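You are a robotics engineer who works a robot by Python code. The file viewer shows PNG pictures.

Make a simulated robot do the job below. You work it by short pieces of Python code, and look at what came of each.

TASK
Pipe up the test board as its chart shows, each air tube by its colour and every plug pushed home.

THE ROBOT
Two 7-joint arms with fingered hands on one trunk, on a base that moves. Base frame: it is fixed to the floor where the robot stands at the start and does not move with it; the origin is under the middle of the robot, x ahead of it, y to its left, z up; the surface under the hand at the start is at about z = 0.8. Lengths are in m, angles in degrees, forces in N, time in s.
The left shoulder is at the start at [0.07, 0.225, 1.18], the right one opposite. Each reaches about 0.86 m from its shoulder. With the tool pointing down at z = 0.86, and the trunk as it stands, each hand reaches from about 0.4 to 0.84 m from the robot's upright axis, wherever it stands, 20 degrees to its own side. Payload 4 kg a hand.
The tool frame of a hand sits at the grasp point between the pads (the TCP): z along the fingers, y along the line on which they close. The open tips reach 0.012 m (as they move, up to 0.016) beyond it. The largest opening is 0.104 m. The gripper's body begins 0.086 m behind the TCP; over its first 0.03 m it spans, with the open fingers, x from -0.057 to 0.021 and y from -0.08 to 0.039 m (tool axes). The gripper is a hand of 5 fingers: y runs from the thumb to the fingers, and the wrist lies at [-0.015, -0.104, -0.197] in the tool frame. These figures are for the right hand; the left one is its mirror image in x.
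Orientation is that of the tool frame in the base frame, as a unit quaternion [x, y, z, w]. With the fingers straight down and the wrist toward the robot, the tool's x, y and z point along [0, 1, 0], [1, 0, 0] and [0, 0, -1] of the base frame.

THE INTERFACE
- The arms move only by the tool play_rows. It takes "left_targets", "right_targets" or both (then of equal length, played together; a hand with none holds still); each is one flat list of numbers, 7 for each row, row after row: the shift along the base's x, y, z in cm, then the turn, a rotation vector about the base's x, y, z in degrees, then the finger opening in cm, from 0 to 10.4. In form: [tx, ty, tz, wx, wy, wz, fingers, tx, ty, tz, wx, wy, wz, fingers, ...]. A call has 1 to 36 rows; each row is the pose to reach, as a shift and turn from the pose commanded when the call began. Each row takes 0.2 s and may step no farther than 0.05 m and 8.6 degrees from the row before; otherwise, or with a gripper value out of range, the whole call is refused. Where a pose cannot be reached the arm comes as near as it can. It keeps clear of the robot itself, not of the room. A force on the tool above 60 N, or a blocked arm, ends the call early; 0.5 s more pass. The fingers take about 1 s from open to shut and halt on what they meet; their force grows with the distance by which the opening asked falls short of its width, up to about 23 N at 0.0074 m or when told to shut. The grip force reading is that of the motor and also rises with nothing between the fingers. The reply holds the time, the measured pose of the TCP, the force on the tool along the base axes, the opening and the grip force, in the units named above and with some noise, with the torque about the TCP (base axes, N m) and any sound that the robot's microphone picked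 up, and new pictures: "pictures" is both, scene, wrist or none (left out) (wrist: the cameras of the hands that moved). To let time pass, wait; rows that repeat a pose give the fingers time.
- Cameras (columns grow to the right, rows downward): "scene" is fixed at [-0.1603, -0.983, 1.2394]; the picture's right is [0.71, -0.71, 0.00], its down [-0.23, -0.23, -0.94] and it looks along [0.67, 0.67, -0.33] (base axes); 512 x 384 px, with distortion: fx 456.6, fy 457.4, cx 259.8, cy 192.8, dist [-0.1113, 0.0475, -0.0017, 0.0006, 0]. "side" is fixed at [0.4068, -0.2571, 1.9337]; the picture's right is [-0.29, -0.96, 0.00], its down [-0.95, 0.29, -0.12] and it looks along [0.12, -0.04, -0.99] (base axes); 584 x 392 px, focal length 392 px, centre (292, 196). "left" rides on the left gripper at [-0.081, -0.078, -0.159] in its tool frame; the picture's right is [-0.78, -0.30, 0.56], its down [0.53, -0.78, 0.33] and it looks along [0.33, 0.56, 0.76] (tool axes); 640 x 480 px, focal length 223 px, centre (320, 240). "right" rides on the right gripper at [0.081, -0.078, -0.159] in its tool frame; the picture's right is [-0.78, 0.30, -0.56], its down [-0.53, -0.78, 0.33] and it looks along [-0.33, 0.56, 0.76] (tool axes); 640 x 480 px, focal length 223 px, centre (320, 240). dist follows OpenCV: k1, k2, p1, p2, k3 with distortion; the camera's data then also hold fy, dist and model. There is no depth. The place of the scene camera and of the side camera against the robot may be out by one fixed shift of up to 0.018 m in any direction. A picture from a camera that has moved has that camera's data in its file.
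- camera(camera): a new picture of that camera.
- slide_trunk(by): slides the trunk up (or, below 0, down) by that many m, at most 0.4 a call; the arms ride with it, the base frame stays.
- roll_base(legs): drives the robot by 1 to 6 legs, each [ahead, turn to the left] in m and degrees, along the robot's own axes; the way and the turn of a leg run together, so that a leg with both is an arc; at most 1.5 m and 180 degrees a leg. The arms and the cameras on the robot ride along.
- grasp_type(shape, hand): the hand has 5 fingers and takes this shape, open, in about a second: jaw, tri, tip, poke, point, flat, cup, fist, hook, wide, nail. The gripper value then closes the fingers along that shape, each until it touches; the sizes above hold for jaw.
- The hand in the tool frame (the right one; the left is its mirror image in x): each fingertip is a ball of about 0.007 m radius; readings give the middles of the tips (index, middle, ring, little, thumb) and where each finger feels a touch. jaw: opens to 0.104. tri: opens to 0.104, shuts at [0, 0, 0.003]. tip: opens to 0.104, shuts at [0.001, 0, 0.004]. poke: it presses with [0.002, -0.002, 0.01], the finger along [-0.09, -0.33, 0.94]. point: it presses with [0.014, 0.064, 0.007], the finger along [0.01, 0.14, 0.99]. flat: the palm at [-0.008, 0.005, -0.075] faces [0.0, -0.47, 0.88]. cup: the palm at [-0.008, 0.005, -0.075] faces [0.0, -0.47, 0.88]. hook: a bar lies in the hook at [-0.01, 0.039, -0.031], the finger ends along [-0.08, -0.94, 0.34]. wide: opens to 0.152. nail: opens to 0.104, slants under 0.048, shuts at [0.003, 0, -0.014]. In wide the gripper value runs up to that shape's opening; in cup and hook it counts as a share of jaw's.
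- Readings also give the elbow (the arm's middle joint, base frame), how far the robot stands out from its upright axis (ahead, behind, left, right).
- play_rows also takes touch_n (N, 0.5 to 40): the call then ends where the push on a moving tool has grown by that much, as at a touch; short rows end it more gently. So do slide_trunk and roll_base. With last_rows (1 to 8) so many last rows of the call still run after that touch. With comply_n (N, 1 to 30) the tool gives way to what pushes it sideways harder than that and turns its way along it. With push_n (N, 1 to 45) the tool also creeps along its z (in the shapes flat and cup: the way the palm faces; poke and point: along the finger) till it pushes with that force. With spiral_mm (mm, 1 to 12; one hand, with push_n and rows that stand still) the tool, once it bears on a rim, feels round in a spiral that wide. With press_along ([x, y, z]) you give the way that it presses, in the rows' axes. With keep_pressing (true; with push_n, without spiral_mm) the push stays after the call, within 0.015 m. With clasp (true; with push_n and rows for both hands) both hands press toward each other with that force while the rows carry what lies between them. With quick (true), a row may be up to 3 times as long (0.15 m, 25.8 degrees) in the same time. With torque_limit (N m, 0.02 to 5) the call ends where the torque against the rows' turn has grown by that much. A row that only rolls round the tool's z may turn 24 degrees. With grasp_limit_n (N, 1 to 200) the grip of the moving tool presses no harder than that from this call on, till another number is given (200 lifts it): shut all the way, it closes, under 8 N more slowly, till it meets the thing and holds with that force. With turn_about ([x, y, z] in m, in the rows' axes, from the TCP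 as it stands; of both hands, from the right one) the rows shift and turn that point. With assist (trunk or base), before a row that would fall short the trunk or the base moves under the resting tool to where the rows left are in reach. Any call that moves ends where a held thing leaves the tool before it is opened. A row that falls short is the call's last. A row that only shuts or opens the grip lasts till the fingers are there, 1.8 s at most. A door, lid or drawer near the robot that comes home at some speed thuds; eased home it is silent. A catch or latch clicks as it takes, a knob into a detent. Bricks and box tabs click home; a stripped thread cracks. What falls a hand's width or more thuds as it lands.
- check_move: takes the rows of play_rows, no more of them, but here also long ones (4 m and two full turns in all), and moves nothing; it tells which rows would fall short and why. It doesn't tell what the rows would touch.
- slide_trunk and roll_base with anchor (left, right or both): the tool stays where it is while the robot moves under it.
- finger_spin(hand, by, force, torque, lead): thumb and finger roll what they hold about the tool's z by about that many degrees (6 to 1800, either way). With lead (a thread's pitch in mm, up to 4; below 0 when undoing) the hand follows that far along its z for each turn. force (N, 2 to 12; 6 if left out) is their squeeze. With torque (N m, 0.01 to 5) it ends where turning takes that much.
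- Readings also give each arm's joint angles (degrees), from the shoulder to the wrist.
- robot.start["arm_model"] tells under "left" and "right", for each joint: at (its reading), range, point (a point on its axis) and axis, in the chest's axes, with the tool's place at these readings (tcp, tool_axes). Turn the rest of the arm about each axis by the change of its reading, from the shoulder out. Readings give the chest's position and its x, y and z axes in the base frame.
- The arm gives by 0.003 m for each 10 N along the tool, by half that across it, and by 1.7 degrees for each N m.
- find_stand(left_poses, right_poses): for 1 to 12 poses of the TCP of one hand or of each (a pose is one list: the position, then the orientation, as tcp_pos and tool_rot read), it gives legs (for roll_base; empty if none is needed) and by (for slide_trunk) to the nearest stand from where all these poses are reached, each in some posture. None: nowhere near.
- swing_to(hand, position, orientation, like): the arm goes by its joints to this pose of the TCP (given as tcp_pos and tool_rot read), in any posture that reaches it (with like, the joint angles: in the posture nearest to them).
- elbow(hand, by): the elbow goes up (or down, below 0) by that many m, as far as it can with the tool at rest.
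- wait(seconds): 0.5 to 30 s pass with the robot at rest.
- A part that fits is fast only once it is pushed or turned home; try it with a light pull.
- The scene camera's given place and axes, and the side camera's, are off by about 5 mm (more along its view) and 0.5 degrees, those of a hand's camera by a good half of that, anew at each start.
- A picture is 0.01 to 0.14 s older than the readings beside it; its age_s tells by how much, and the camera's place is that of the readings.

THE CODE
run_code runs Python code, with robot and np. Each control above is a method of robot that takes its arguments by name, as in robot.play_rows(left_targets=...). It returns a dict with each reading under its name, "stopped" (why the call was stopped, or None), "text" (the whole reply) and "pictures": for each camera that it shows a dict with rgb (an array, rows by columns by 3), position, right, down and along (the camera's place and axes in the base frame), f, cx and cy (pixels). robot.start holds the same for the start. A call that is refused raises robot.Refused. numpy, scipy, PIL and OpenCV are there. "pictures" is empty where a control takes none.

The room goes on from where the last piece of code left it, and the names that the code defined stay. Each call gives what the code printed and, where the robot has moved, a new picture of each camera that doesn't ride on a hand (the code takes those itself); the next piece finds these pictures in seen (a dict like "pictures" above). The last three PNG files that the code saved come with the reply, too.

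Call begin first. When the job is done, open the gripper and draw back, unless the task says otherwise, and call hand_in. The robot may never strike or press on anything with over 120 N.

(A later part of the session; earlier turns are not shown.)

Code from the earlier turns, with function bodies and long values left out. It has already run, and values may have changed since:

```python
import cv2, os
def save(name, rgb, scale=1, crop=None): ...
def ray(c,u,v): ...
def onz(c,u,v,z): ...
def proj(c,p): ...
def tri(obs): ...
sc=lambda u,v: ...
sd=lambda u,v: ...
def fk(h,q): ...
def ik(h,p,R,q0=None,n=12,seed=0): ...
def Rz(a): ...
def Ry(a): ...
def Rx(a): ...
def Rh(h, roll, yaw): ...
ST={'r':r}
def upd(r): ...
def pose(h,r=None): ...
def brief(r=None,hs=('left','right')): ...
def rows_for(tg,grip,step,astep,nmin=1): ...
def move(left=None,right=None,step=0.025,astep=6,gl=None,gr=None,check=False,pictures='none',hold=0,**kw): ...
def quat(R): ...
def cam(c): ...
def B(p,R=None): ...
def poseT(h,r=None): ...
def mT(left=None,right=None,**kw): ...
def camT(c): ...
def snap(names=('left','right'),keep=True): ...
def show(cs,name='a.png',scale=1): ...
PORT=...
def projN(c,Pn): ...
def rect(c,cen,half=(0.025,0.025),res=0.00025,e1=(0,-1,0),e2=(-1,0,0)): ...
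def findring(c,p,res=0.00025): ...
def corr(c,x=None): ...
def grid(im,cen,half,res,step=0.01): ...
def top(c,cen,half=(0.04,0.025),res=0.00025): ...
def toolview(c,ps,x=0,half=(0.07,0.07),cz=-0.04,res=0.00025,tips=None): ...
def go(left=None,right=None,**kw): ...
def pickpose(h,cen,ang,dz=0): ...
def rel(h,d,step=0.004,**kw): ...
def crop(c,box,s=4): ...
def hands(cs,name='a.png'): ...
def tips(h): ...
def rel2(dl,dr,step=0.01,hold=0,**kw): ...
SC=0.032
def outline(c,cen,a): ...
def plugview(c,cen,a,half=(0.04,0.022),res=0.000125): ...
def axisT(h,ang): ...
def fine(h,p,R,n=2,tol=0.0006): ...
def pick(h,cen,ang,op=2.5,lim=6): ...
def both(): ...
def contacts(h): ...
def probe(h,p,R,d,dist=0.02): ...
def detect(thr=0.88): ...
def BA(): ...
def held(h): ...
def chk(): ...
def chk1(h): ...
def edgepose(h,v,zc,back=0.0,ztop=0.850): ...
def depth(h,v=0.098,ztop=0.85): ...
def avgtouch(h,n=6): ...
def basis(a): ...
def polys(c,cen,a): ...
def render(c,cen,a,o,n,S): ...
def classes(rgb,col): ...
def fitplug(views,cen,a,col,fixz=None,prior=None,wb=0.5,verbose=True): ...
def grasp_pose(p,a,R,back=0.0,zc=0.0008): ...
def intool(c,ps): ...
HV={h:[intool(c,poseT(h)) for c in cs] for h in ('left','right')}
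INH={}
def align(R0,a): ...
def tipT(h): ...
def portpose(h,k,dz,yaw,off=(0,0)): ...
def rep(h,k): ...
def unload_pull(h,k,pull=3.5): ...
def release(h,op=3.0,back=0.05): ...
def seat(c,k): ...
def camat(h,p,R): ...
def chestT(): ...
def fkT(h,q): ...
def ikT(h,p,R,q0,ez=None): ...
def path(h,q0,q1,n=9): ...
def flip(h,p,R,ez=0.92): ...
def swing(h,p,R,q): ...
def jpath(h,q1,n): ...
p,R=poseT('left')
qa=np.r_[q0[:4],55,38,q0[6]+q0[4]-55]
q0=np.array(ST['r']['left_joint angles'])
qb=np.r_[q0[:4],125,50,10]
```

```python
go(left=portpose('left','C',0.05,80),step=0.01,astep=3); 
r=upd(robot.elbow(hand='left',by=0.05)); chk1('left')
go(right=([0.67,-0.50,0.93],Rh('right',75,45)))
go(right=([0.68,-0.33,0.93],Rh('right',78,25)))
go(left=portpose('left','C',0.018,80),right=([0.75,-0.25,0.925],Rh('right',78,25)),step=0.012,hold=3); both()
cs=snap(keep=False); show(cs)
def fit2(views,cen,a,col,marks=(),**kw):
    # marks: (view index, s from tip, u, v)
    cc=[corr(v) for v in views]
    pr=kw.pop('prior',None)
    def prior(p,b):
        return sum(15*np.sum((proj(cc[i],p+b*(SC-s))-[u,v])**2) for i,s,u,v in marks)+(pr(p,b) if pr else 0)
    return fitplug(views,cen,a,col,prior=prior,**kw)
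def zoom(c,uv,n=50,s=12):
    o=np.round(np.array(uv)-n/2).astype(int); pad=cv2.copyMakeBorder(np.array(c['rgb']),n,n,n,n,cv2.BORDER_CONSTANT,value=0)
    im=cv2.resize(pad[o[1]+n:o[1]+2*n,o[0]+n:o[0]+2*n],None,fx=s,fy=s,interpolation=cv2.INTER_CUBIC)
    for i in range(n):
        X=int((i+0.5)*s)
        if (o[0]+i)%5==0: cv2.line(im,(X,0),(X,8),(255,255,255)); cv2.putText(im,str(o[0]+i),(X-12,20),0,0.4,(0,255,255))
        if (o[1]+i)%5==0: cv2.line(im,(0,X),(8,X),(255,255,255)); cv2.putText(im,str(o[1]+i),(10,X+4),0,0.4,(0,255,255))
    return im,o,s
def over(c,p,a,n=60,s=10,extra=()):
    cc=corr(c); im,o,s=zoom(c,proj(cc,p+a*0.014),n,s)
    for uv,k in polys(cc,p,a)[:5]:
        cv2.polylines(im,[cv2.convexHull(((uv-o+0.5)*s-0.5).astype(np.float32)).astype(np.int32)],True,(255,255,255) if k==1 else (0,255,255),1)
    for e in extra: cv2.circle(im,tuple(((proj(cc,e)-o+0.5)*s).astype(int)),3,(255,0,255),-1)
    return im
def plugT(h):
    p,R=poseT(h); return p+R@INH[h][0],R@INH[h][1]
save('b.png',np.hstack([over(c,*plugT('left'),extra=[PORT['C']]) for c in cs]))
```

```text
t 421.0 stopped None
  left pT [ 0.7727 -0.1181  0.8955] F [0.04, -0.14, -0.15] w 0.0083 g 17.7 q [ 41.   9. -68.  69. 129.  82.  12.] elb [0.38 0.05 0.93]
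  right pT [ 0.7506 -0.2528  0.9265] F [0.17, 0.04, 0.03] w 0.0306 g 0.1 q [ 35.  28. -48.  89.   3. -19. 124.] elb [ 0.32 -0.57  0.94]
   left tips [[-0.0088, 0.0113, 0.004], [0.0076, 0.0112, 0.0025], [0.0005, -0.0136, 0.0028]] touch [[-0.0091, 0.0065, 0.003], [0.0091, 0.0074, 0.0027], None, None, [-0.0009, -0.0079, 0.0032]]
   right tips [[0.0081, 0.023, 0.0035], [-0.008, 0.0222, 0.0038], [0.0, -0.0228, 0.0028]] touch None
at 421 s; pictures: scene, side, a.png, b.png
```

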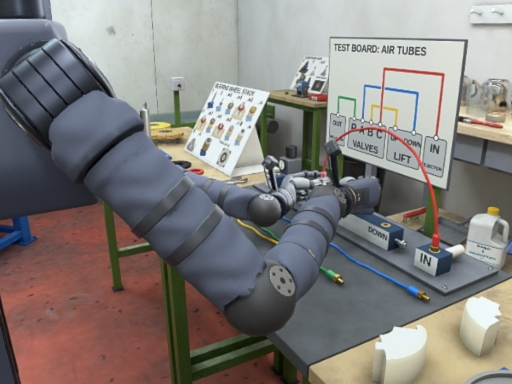

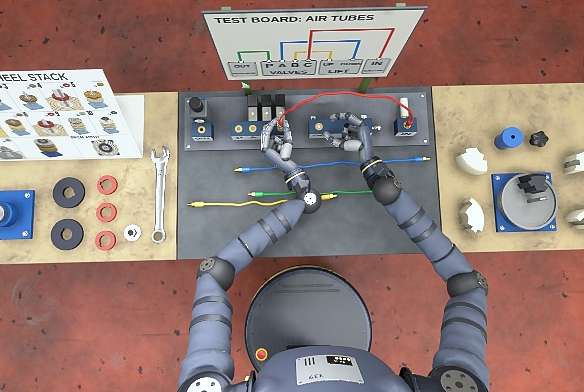

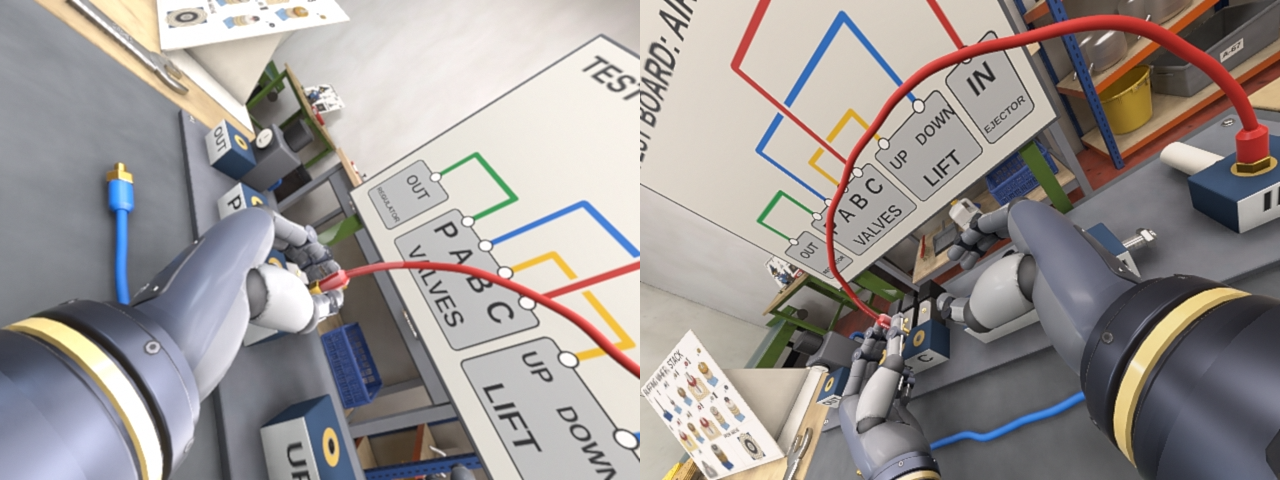

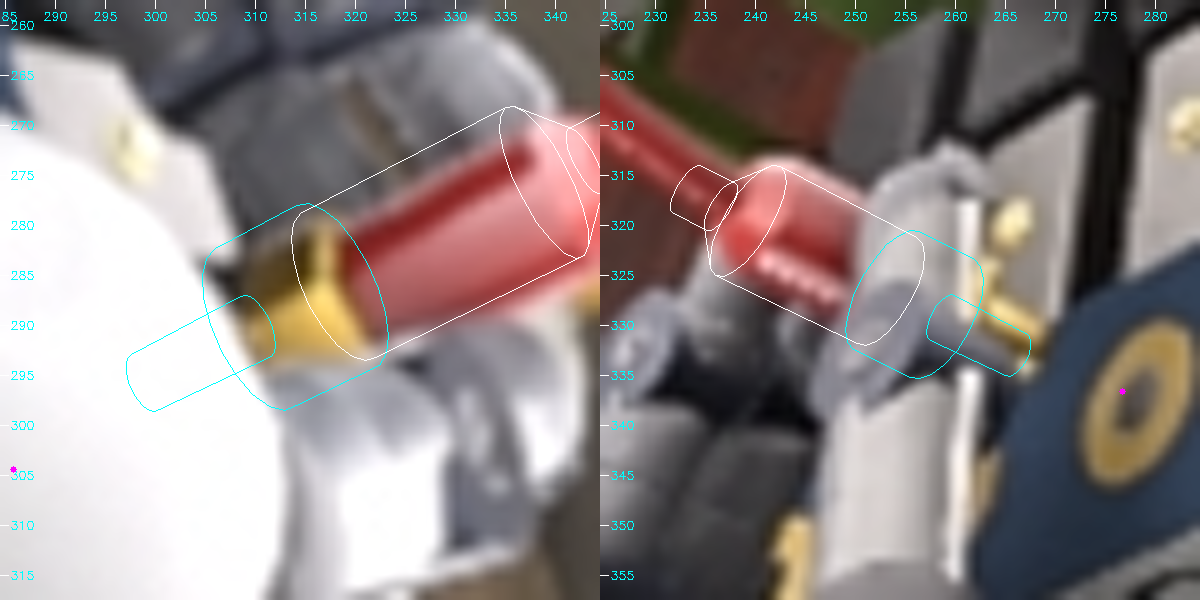

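```python
V=HV['left']+[intool(c,poseT('left')) for c in cs]
def cprior(y0,ay):
    return lambda p,b: ((p[1]-y0)/0.0006)**2*2+((b[1]-ay)/0.025)**2*2
p,a,im=fit2(V,[-0.003,-0.0005,0.002],[1,0.03,-0.03],'red',marks=[(3,0,268.3,332.0)],wb=0.3,prior=cprior(-0.0006,0.03)); print(p,a,p+a*SC)
ims=[over(v,p,a,n=70,s=7) for v in V]; save('a.png',np.vstack([np.hstack(ims[:2]),np.hstack(ims[2:])]),1.25)
```

```text
[-0.0051 -0.0016  0.0007] [ 0.9986 -0.0181 -0.0487] [ 0.0268 -0.0022 -0.0009]
at 421 s; pictures: a.png
```

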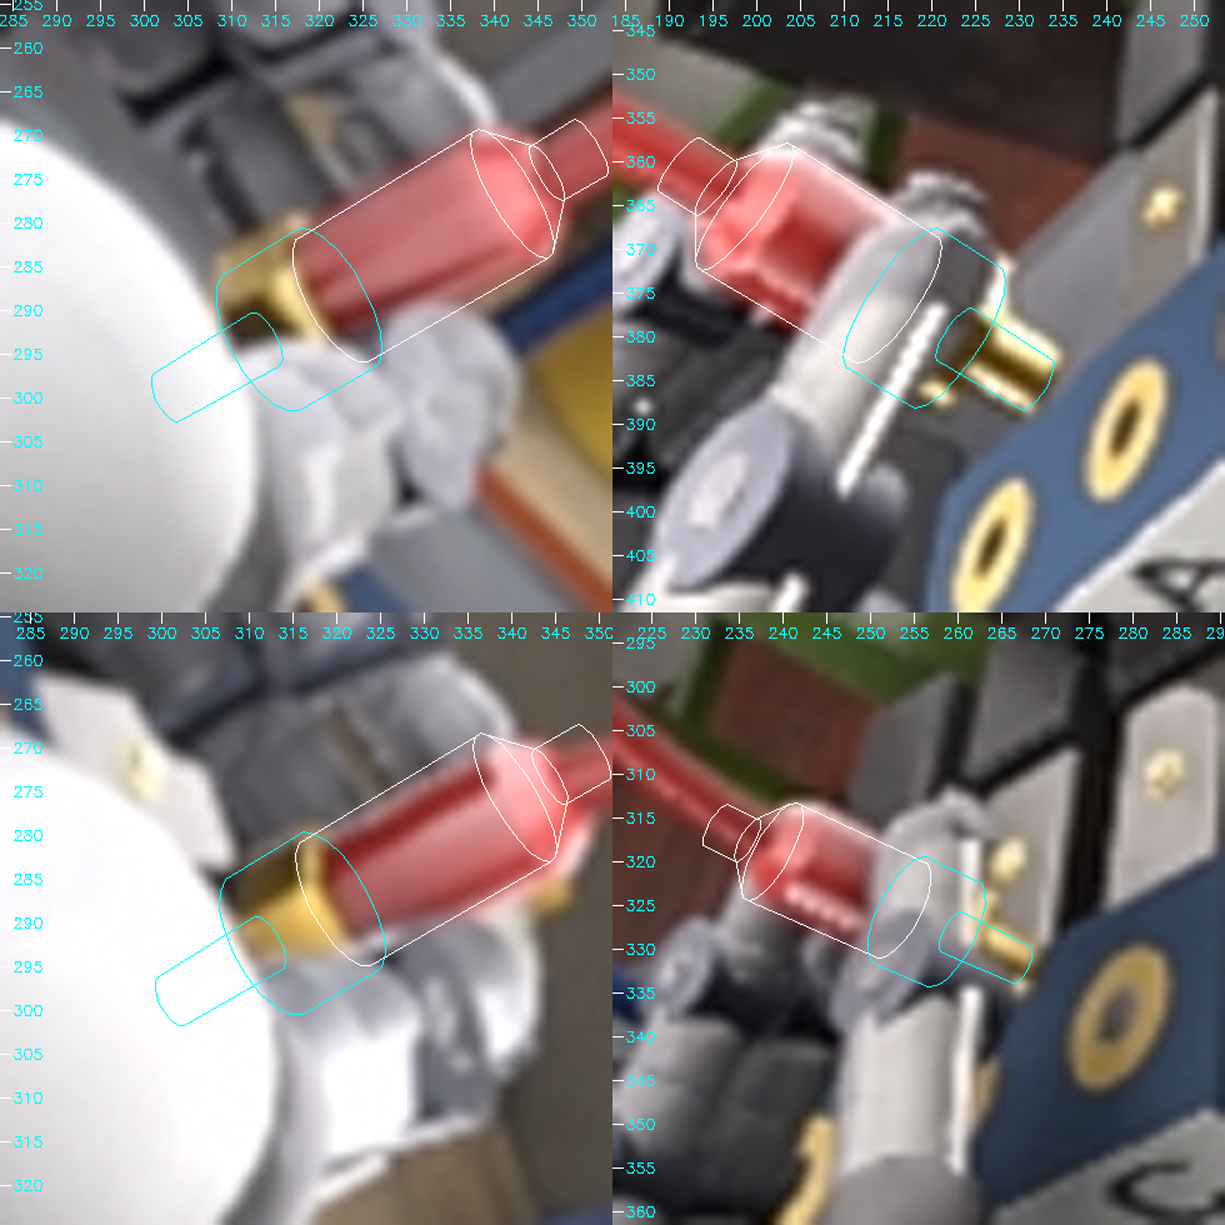

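```python
a_=np.array([0.998,0.005,-0.045]); INH['left']=(np.array([-0.0048,-0.0012,0.0007]),a_/np.linalg.norm(a_))
h='left';k='C'
go(left=portpose(h,k,0.008,85),step=0.005,astep=2,hold=2); rep(h,k); tips(h)
fine(h,*portpose(h,k,0.004,85),n=3); rep(h,k); tips(h); brief(hs=[h])
cs=snap(keep=False); save('b.png',np.hstack([over(c,*plugT('left'),extra=[PORT['C']]) for c in cs]))
r=rel(h,[0,0,-0.010],step=0.0012,touch_n=2.5); rep(h,k); tips(h); print(r['left_ft_torque'])
c=snap(['right'],keep=False)[0]; save('a.png',np.hstack([over(c,*plugT('left'),extra=[PORT['C']]),zoom(c,(265,370),150,4)[0]]))
```

```text
left C tip-port mm [ 0.7 -0.4  8.7] axis [ 0.007  0.005 -1.   ] F [ 0.4 -0.  -0.1] w 0.0083 g 18.2 | None []
   left tips [[-0.0088, 0.0113, 0.004], [0.0076, 0.0112, 0.0025], [0.0005, -0.0136, 0.0028]] touch [[-0.0082, 0.0061, 0.0031], [0.0087, 0.0073, 0.0023], None, None, [0.0003, -0.0072, 0.0035]]
left C tip-port mm [-1.  -0.4  4.8] axis [ 0.004  0.003 -1.   ] F [ 0.3 -0.3  0.1] w 0.0083 g 17.6 | None []
   left tips [[-0.0088, 0.0113, 0.004], [0.0076, 0.0112, 0.0025], [0.0005, -0.0136, 0.0028]] touch [[-0.0083, 0.0066, 0.0026], [0.0096, 0.0071, 0.003], None, None, [0.0003, -0.0078, 0.0029]]
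t 424.1 stopped None
  left pT [ 0.7725 -0.1192  0.8824] F [0.18, -0.35, 0.1] w 0.0083 g 17.6 q [ 41.   4. -68.  61. 127.  85.  13.] elb [0.38 0.03 0.93]
left C tip-port mm [-1.1  2.4 -1.2] axis [ 0.007  0.005 -1.   ] F [-0.6  0.7  1.4] w 0.0082 g 17.8 | stopped in row 8 (left hand): the force on the tool changed by as much as was asked; the commanded pose now lies on the row's line, as far along as the tool got []
   left tips [[-0.0088, 0.0113, 0.004], [0.0076, 0.0112, 0.0025], [0.0005, -0.0136, 0.0028]] touch [[-0.0091, 0.0066, 0.0031], [0.0084, 0.007, 0.0023], None, None, [-0.0005, -0.008, 0.0032]]
[0.03, -0.02, -0.01]
at 426 s; pictures: scene, side, b.png, a.png
```

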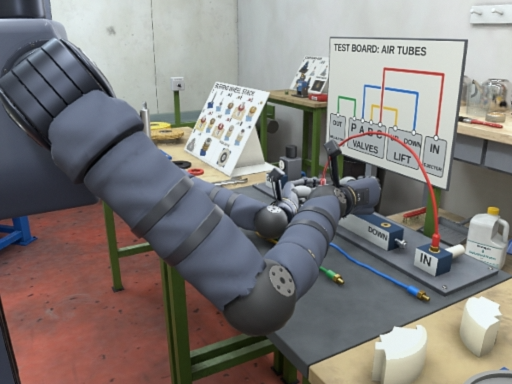

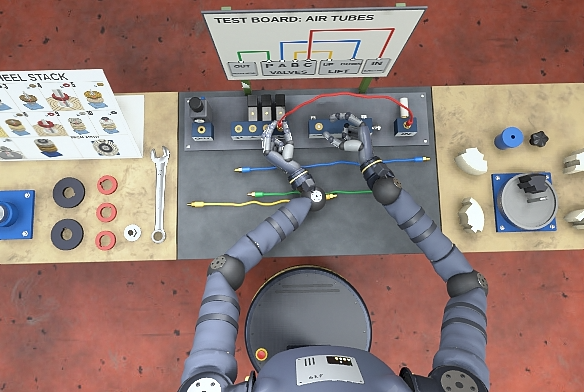

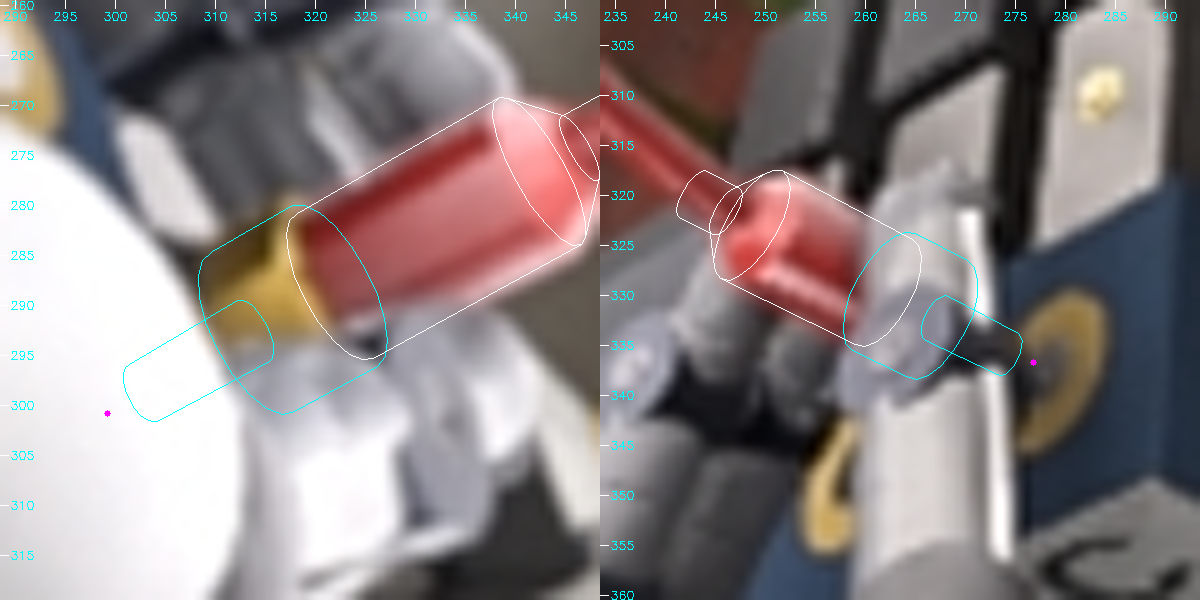

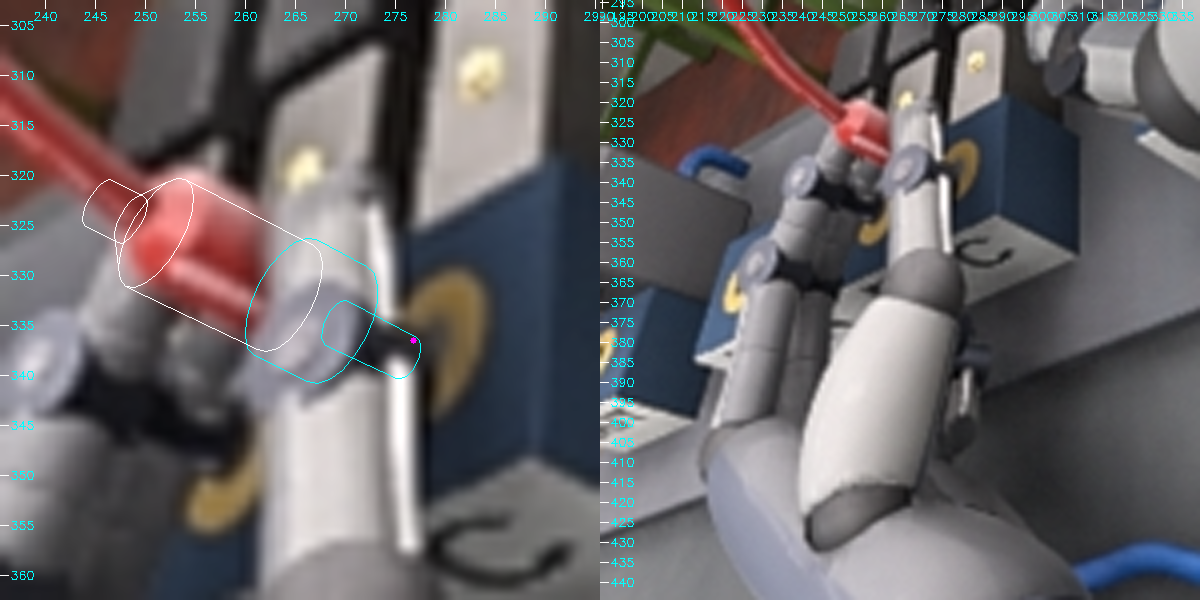

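```python
def info(r): print([l for l in r['text'].split('\n') if not l.startswith(('left_','right_','chest','trunk','robot x','stands','t:')) and 'allow a turn' not in l])
r=rel(h,[0.0012,-0.002,0],step=0.001,hold=2); rep(h,k)
r=rel(h,[0,0,0],hold=6,push_n=3,press_along=[0,0,-1]); rep(h,k)
if tipT(h)[2]-PORT[k][2]>-0.0035:
    r=rel(h,[0,0,0],hold=4,push_n=8,spiral_mm=3,press_along=[0,0,-1]); rep(h,k); info(r)
tips(h); print(r['left_touch'],r['left_ft_torque'])
```

```text
left C tip-port mm [ 0.1 -0.7 -1.7] axis [ 0.004  0.005 -1.   ] F [ 0.   0.2 -0.5] w 0.0082 g 17.8 | None []
left C tip-port mm [ 1.2 -1.6 -3.6] axis [ 0.004  0.002 -1.   ] F [-0.4  0.1  1.6] w 0.0082 g 17.9 | None []
   left tips [[-0.0088, 0.0113, 0.004], [0.0081, 0.0119, 0.0023], [0.0005, -0.0136, 0.0028]] touch [[-0.0087, 0.0069, 0.0024], [0.0096, 0.0065, 0.0027], None, None, [0.0006, -0.0084, 0.0028]]
[[-0.0087, 0.0069, 0.0024], [0.0096, 0.0065, 0.0027], None, None, [0.0006, -0.0084, 0.0028]] [0.02, -0.03, 0.01]
at 429 s; pictures: scene, side
```

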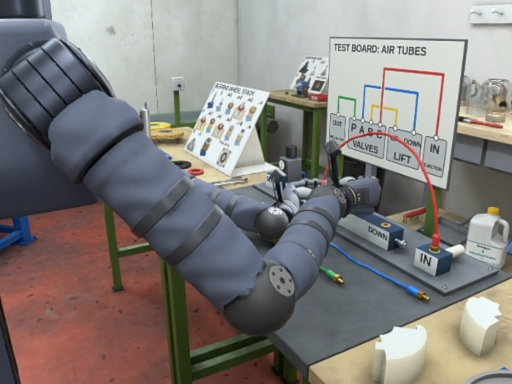

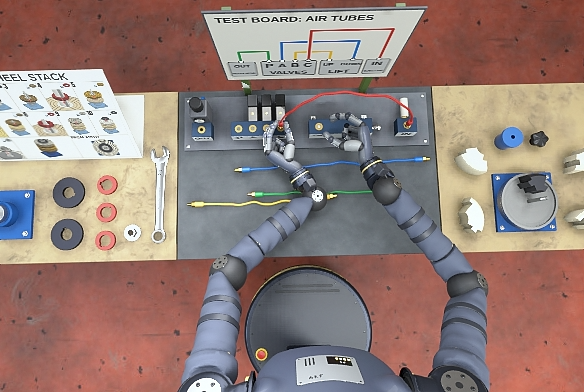

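```python
for i in range(8):
    r=rel(h,[0,0,-0.0015],hold=2); rep(h,k); print('     ',r['left_ft_torque'],r['left_touch'][2:4],r['left_touch'][1])
    if r['stopped'] or r[h+'_mean force'][2]>7 or 'heard' in r['text']: break
cs=snap(keep=False); save('b.png',np.hstack([over(c,*plugT('left'),extra=[PORT['C']]) for c in cs])); show(cs)
```

```text
left C tip-port mm [ 0.9 -2.1 -5.4] axis [ 0.007  0.003 -1.   ] F [-0.1  0.4  4.3] w 0.0082 g 18.0 | None []
      [0.0, -0.01, -0.03] [None, None] [0.0082, 0.0069, 0.0033]
left C tip-port mm [ 1.6 -1.3 -5.7] axis [ 0.007  0.002 -1.   ] F [-0.9  0.7  5.2] w 0.0082 g 18.3 | None []
      [-0.01, 0.0, 0.05] [None, None] [0.0076, 0.0063, 0.003]
left C tip-port mm [ 1.6 -1.5 -6.1] axis [ 0.007  0.002 -1.   ] F [-0.2  1.1  6. ] w 0.0082 g 17.9 | None []
      [0.03, -0.01, 0.07] [None, None] [0.0086, 0.007, 0.0032]
left C tip-port mm [ 1.3 -1.2 -8.2] axis [ 0.007  0.002 -1.   ] F [-0.7  0.4  4.8] w 0.0082 g 17.8 | None []
      [0.0, 0.04, 0.02] [None, None] [0.0084, 0.0071, 0.0019]
left C tip-port mm [ 1.  -1.9 -8.4] axis [ 0.01   0.002 -1.   ] F [0.3 0.5 6.8] w 0.0081 g 17.5 | None []
      [0.02, 0.0, 0.01] [None, None] [0.0076, 0.0069, 0.0022]
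left C tip-port mm [ 0.8 -2.2 -8.6] axis [ 0.013  0.003 -1.   ] F [-0.5  0.8  7.5] w 0.0077 g 18.2 | None []
      [0.02, -0.03, 0.03] [None, None] [0.0077, 0.0078, 0.004]
at 433 s; pictures: scene, side, b.png, a.png
```

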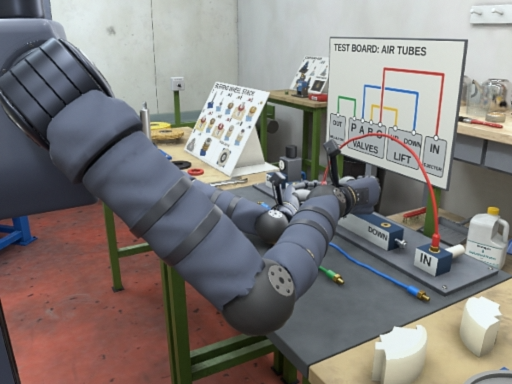

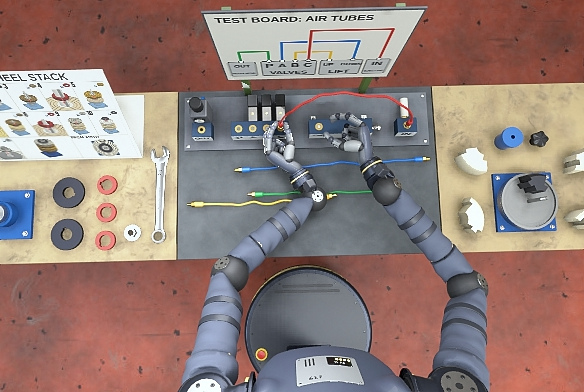

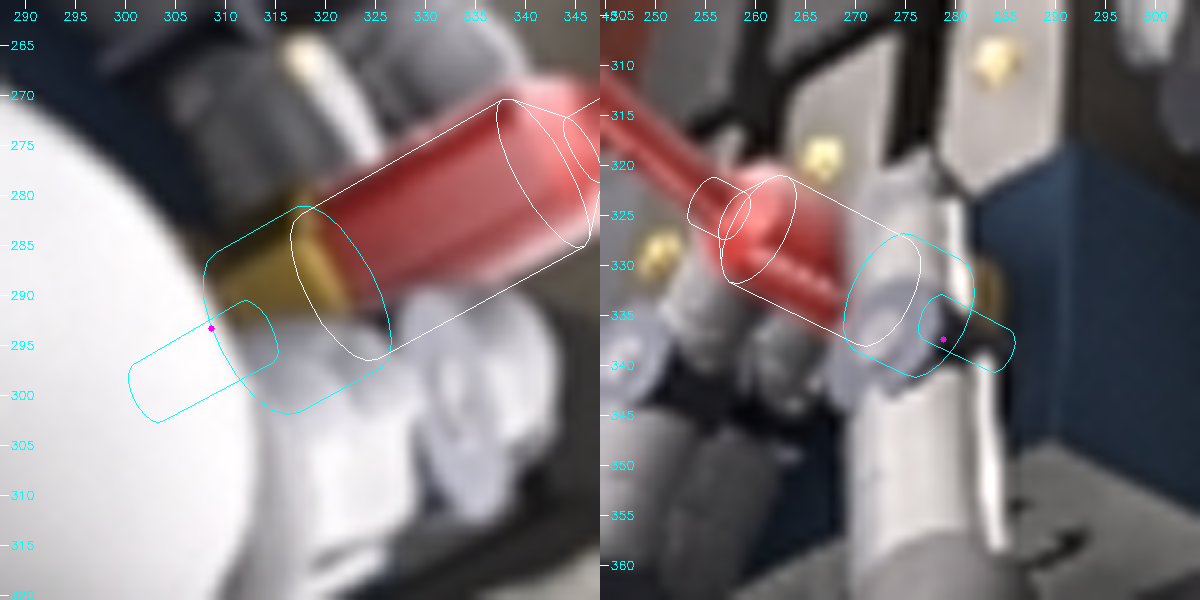

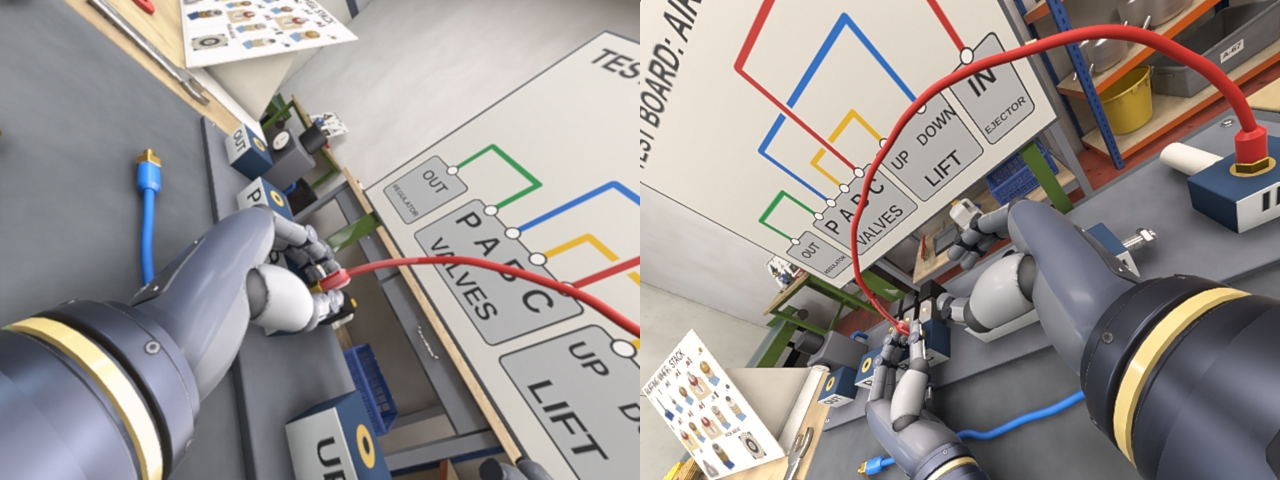

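```python
for i in range(4):
    F=ST['r'][h+'_mean force'][2]
    if F<2.0: break
    r=rel(h,[-0.0003,0.0004,0.002],hold=2); rep(h,k)
rel(h,[0,0,0],g=2.0,hold=2); rep(h,k); tips(h)
cs=snap(keep=False)
p,a,im=fit2(cs,PORT['C']+[0,0,0.025],[0,0,-1],'red',wb=0.3,prior=lambda p,b: np.sum(((p+b*(p[2]-0.85)/-b[2])[:2]-PORT['C'][:2])**2)/0.0005**2*2); print(p,a,p+a*SC-PORT['C'])
save('b.png',np.hstack([over(c,p,a,extra=[PORT['C']]) for c in cs]))
```

```text
left C tip-port mm [  1.2  -1.4 -10. ] axis [ 0.01   0.004 -1.   ] F [0.2 0.5 6. ] w 0.0077 g 18.1 | None []
left C tip-port mm [ 0.8 -1.3 -9.7] axis [ 0.005  0.    -1.   ] F [ 0.3 -0.6  3.3] w 0.0077 g 18.4 | None []
left C tip-port mm [-0.7 -0.9 -8.6] axis [ 0.004  0.003 -1.   ] F [ 0.5 -2.   1.2] w 0.0075 g 17.7 | None []
left C tip-port mm [-0.2  1.1 -8.2] axis [ 0.004  0.005 -1.   ] F [ 0.  -0.8  0.4] w 0.0209 g 0.1 | None []
   left tips [[-0.0089, 0.0168, 0.0036], [0.0087, 0.0174, 0.0038], [-0.0001, -0.0185, 0.0032]] touch None
[ 0.7716 -0.1218  0.8791] [ 0.0764  0.0646 -0.995 ] [ 0.0001  0.0002 -0.0031]
at 437 s; pictures: scene, side, b.png
```

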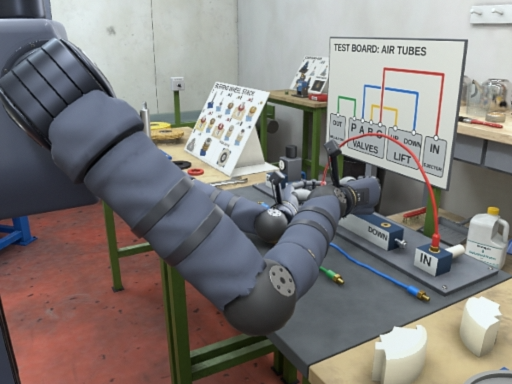

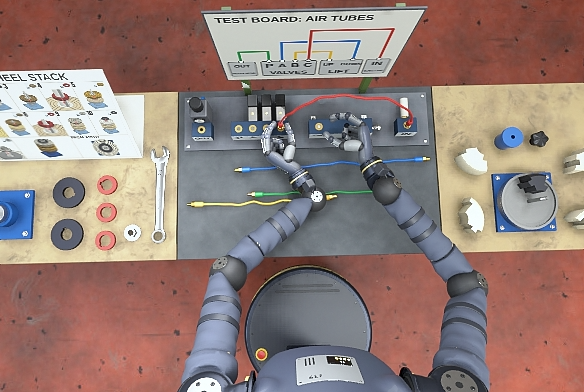

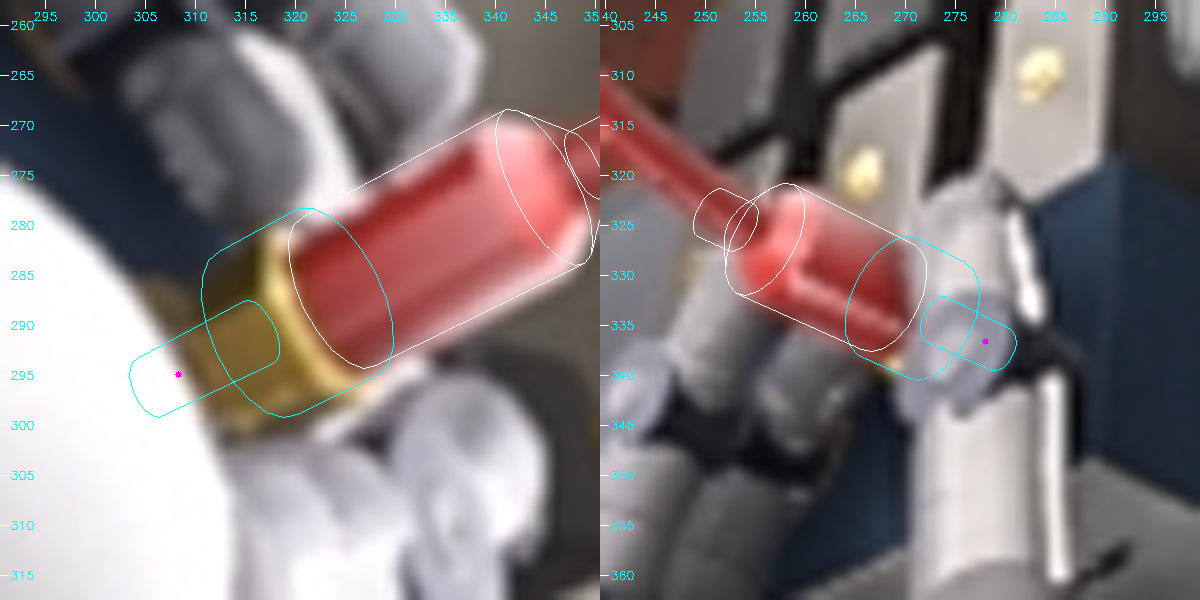

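```python
Rn=Rh('left',83,82); pc=PORT['C']+[-0.0005,-0.0005,0.0265]
tgt=(pc-Rn@[0,-0.001,0.001],Rn)
go(left=tgt,step=0.002,astep=1.5,hold=2); fine(h,*tgt,n=3); brief(hs=[h]); tips(h)
p,R=poseT(h); INH[h]=(R.T@(pc-p),R.T@np.array([0,0,-1.])); print(INH[h])
rel(h,[0,0,0],g=0.0,grasp_limit_n=6,hold=2); rep(h,k); tips(h)
rel(h,[0,0,0],grasp_limit_n=21,hold=4); rep(h,k); tips(h)
cs=snap(keep=False); save('b.png',np.hstack([over(c,*plugT(h),extra=[PORT['C']]) for c in cs]))
```

```text
t 440.5 stopped None
  left pT [ 0.7728 -0.1196  0.8771] F [-0.34, -0.06, 0.5] w 0.0209 g 0.0 q [ 41.   8. -66.  70. 135.  83.   1.] elb [0.37 0.05 0.93]
   left tips [[-0.0089, 0.0168, 0.0036], [0.0087, 0.0174, 0.0038], [-0.0001, -0.0185, 0.0032]] touch None
(array([ 0.0001, -0.0008,  0.0008]), array([0.9923, 0.0066, 0.124 ]))
left C tip-port mm [-0.9 -0.3 -5.6] axis [-0.     0.003 -1.   ] F [ 0.2 -0.1  0.1] w 0.0101 g 6.2 | None []
   left tips [[-0.0088, 0.0118, 0.0038], [0.0076, 0.0119, 0.0037], [0.0002, -0.0142, 0.0027]] touch [[-0.0091, 0.0071, 0.0041], [0.0086, 0.0073, 0.0041], None, None, [-0.0001, -0.0081, 0.0038]]
left C tip-port mm [-0.7  0.8 -5.6] axis [-0.     0.003 -1.   ] F [ 0.6 -0.5  0.3] w 0.0086 g 21.1 | None []
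   left tips [[-0.0101, 0.0105, 0.0036], [0.0093, 0.011, 0.0044], [0.0006, -0.0133, 0.003]] touch [[-0.0091, 0.0055, 0.0033], [0.0089, 0.0058, 0.0046], None, None, [-0.0001, -0.0088, 0.003]]
at 443 s; pictures: scene, side, b.png
```

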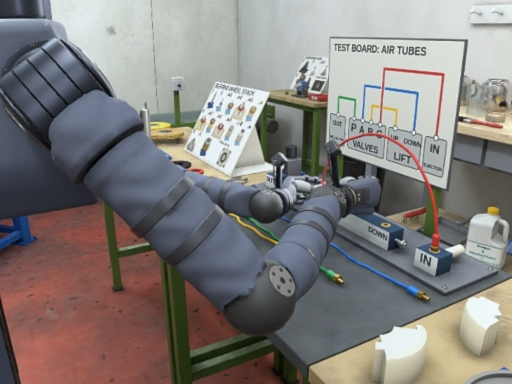

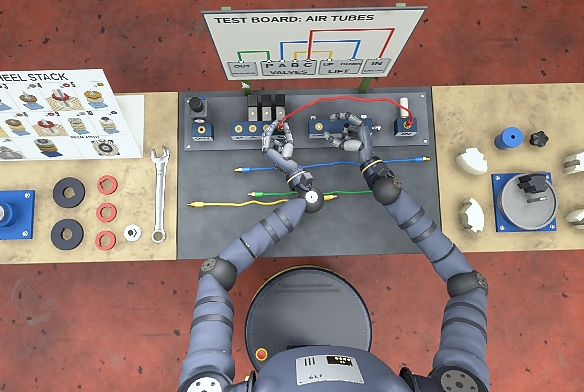

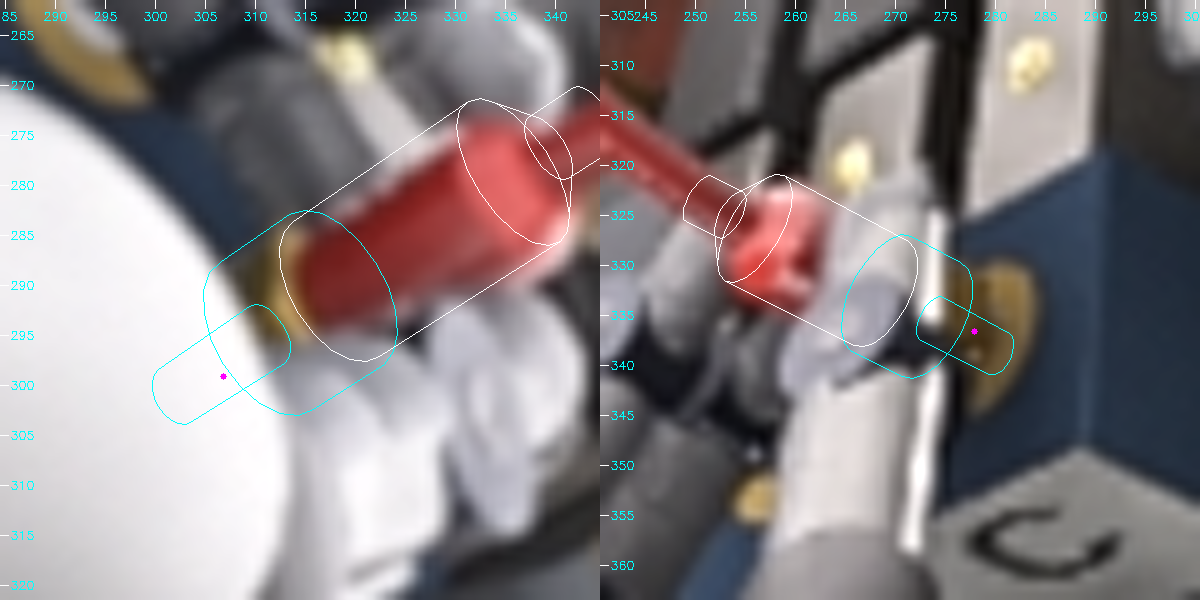

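```python
def push_home(h,k,fmax=24,fend=16):
    snapd=False
    for i in range(30):
        F=ST['r'].get(h+'_mean force',[0,0,0])[2]
        r=rel(h,[0,0,-0.002 if F<12 else -0.0015],hold=2); rep(h,k); t=r.get(h+'_touch')
        if 'snap' in r['text']: snapd=True
        F=r[h+'_mean force'][2] if h+'_mean force' in r else r[h+'_wrist_force'][2]
        if t is None or t[2] is not None or t[3] is not None or np.linalg.norm(r[h+'_ft_torque'])>0.3: print('  touch',t,r[h+'_ft_torque']); break
        if r['stopped'] or F>fmax or (snapd and F>fend): break
    tips(h); return snapd
print(push_home(h,k))
```

```text
left C tip-port mm [-0.4  0.8 -6. ] axis [ 0.003  0.003 -1.   ] F [0.2 0.3 3.2] w 0.0087 g 21.6 | None []
left C tip-port mm [-0.4  1.  -6. ] axis [ 0.006  0.001 -1.   ] F [-0.1  0.1  5.6] w 0.0087 g 21.5 | None []
left C tip-port mm [-0.8 -0.  -7.2] axis [ 0.006 -0.001 -1.   ] F [-0.5  1.   7.8] w 0.0087 g 21.4 | None []
left C tip-port mm [-1.5  1.7 -8.6] axis [ 0.01  -0.001 -1.   ] F [-0.5  0.9  9.6] w 0.0087 g 21.0 | None []
left C tip-port mm [-1.5  1.8 -9. ] axis [ 0.013  0.002 -1.   ] F [ 0.3  0.9 11.7] w 0.0089 g 21.2 | None []
left C tip-port mm [-1.2  0.7 -9.8] axis [ 0.014  0.001 -1.   ] F [ 0.1  1.  14.3] w 0.009 g 21.4 | None []
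left C tip-port mm [-0.1  1.7 -9.9] axis [ 0.016  0.001 -1.   ] F [-0.1  0.9 16. ] w 0.009 g 21.4 | None []
left C tip-port mm [ -0.9  -0.5 -13. ] axis [ 0.013  0.002 -1.   ] F [ 0.1  1.  13.6] w 0.009 g 20.4 | None ['heard: snap']
left C tip-port mm [ -0.7  -0.7 -13.1] axis [ 0.016 -0.    -1.   ] F [ 0.3  0.7 15.3] w 0.0089 g 20.6 | None []
left C tip-port mm [ -0.5  -0.8 -13.3] axis [ 0.016 -0.    -1.   ] F [-0.   1.5 17.2] w 0.0093 g 20.5 | None []
   left tips [[-0.0082, 0.0112, 0.0037], [0.0093, 0.011, 0.0044], [-0.0006, -0.0129, 0.0021]] touch [[-0.009, 0.0071, 0.0044], [0.0096, 0.0079, 0.0035], None, None, [-0.0018, -0.0075, 0.0026]]
True
at 450 s; pictures: scene, side
```

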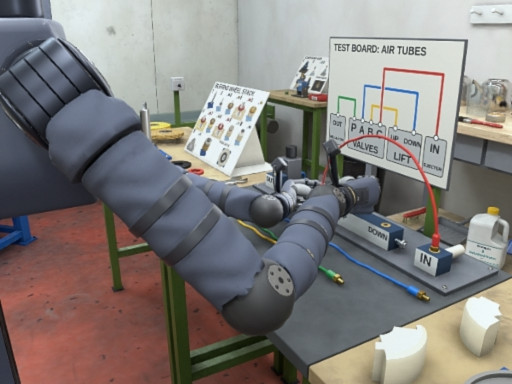

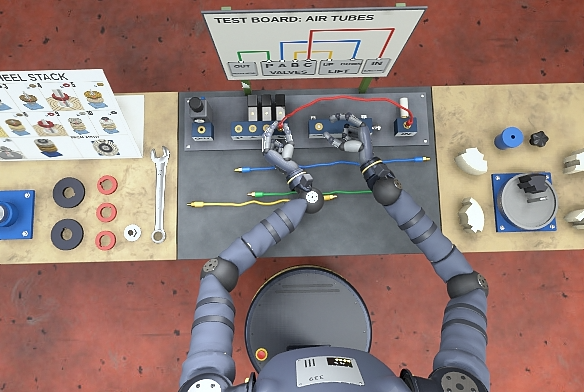

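```python
unload_pull(h,k,pull=2.5)
r=rel(h,[0,0,-0.003],hold=2); rep(h,k)
release('left')
go(left=([0.70,-0.08,0.93],Rh('left',85,70)),hold=3)
cs=snap(keep=False); show(cs); save('b.png',np.hstack([over(c,PORT['C']+[0,0,SC-0.0125],np.array([0,0,-1.])) for c in cs]))
```

```text
left C tip-port mm [ -0.7  -0.7 -12.5] axis [ 0.011  0.001 -1.   ] F [-0.   0.9 12.8] w 0.0086 g 20.4 | None []
left C tip-port mm [  0.2  -0.3 -11.9] axis [ 0.006 -0.001 -1.   ] F [-1.3 -0.6  6.5] w 0.0085 g 21.3 | None []
left C tip-port mm [  0.    0.3 -12.4] axis [ 0.    -0.003 -1.   ] F [ 0.9 -2.2  2.3] w 0.0086 g 20.4 | None []
left C tip-port mm [ -1.5  -0.2 -10. ] axis [-0.003 -0.001 -1.   ] F [-0.5 -2.7  0.3] w 0.0085 g 20.4 | None []
left C tip-port mm [-1.6 -0.1 -9.7] axis [-0.003 -0.001 -1.   ] F [-1.2 -2.3 -0. ] w 0.008 g 20.9 | None []
left C tip-port mm [-1.3  0.2 -9. ] axis [-0.003 -0.001 -1.   ] F [-1.4 -1.8  0.2] w 0.008 g 21.3 | None []
left C tip-port mm [ 1.   1.3 -7.8] axis [ 0.    -0.001 -1.   ] F [-1.9 -2.2 -0.5] w 0.0078 g 20.9 | None []
left C tip-port mm [ 0.1  1.1 -4.5] axis [-0.  0. -1.] F [-0.4 -1.1  0.1] w 0.0075 g 14.5 | None []
left C tip-port mm [ 0.   1.3 -4.3] axis [-0.001  0.001 -1.   ] F [ 0.3 -0.8 -1.4] w 0.0074 g 14.7 | None []
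left C tip-port mm [-1.   0.2 -4.7] axis [-0.001  0.002 -1.   ] F [ 0.5 -1.4 -2.8] w 0.0066 g 21.2 | None []
left C tip-port mm [-2.   1.9 -6.9] axis [ 0.003  0.002 -1.   ] F [ 0.7 -0.6  0.1] w 0.0043 g 15.4 | None []
t 463.5 stopped None
  left pT [ 0.7234 -0.1105  0.8844] F [-0.1, -0.2, 0.1] w 0.0302 g 0.0 q [ 36.  13. -67.  84. 134.  90.  -3.] elb [0.35 0.08 0.92]
   left tips [[-0.0089, 0.0221, 0.0035], [0.0095, 0.0214, 0.004], [0.0006, -0.023, 0.0028]] touch None
at 465 s; pictures: scene, side, a.png, b.png
```

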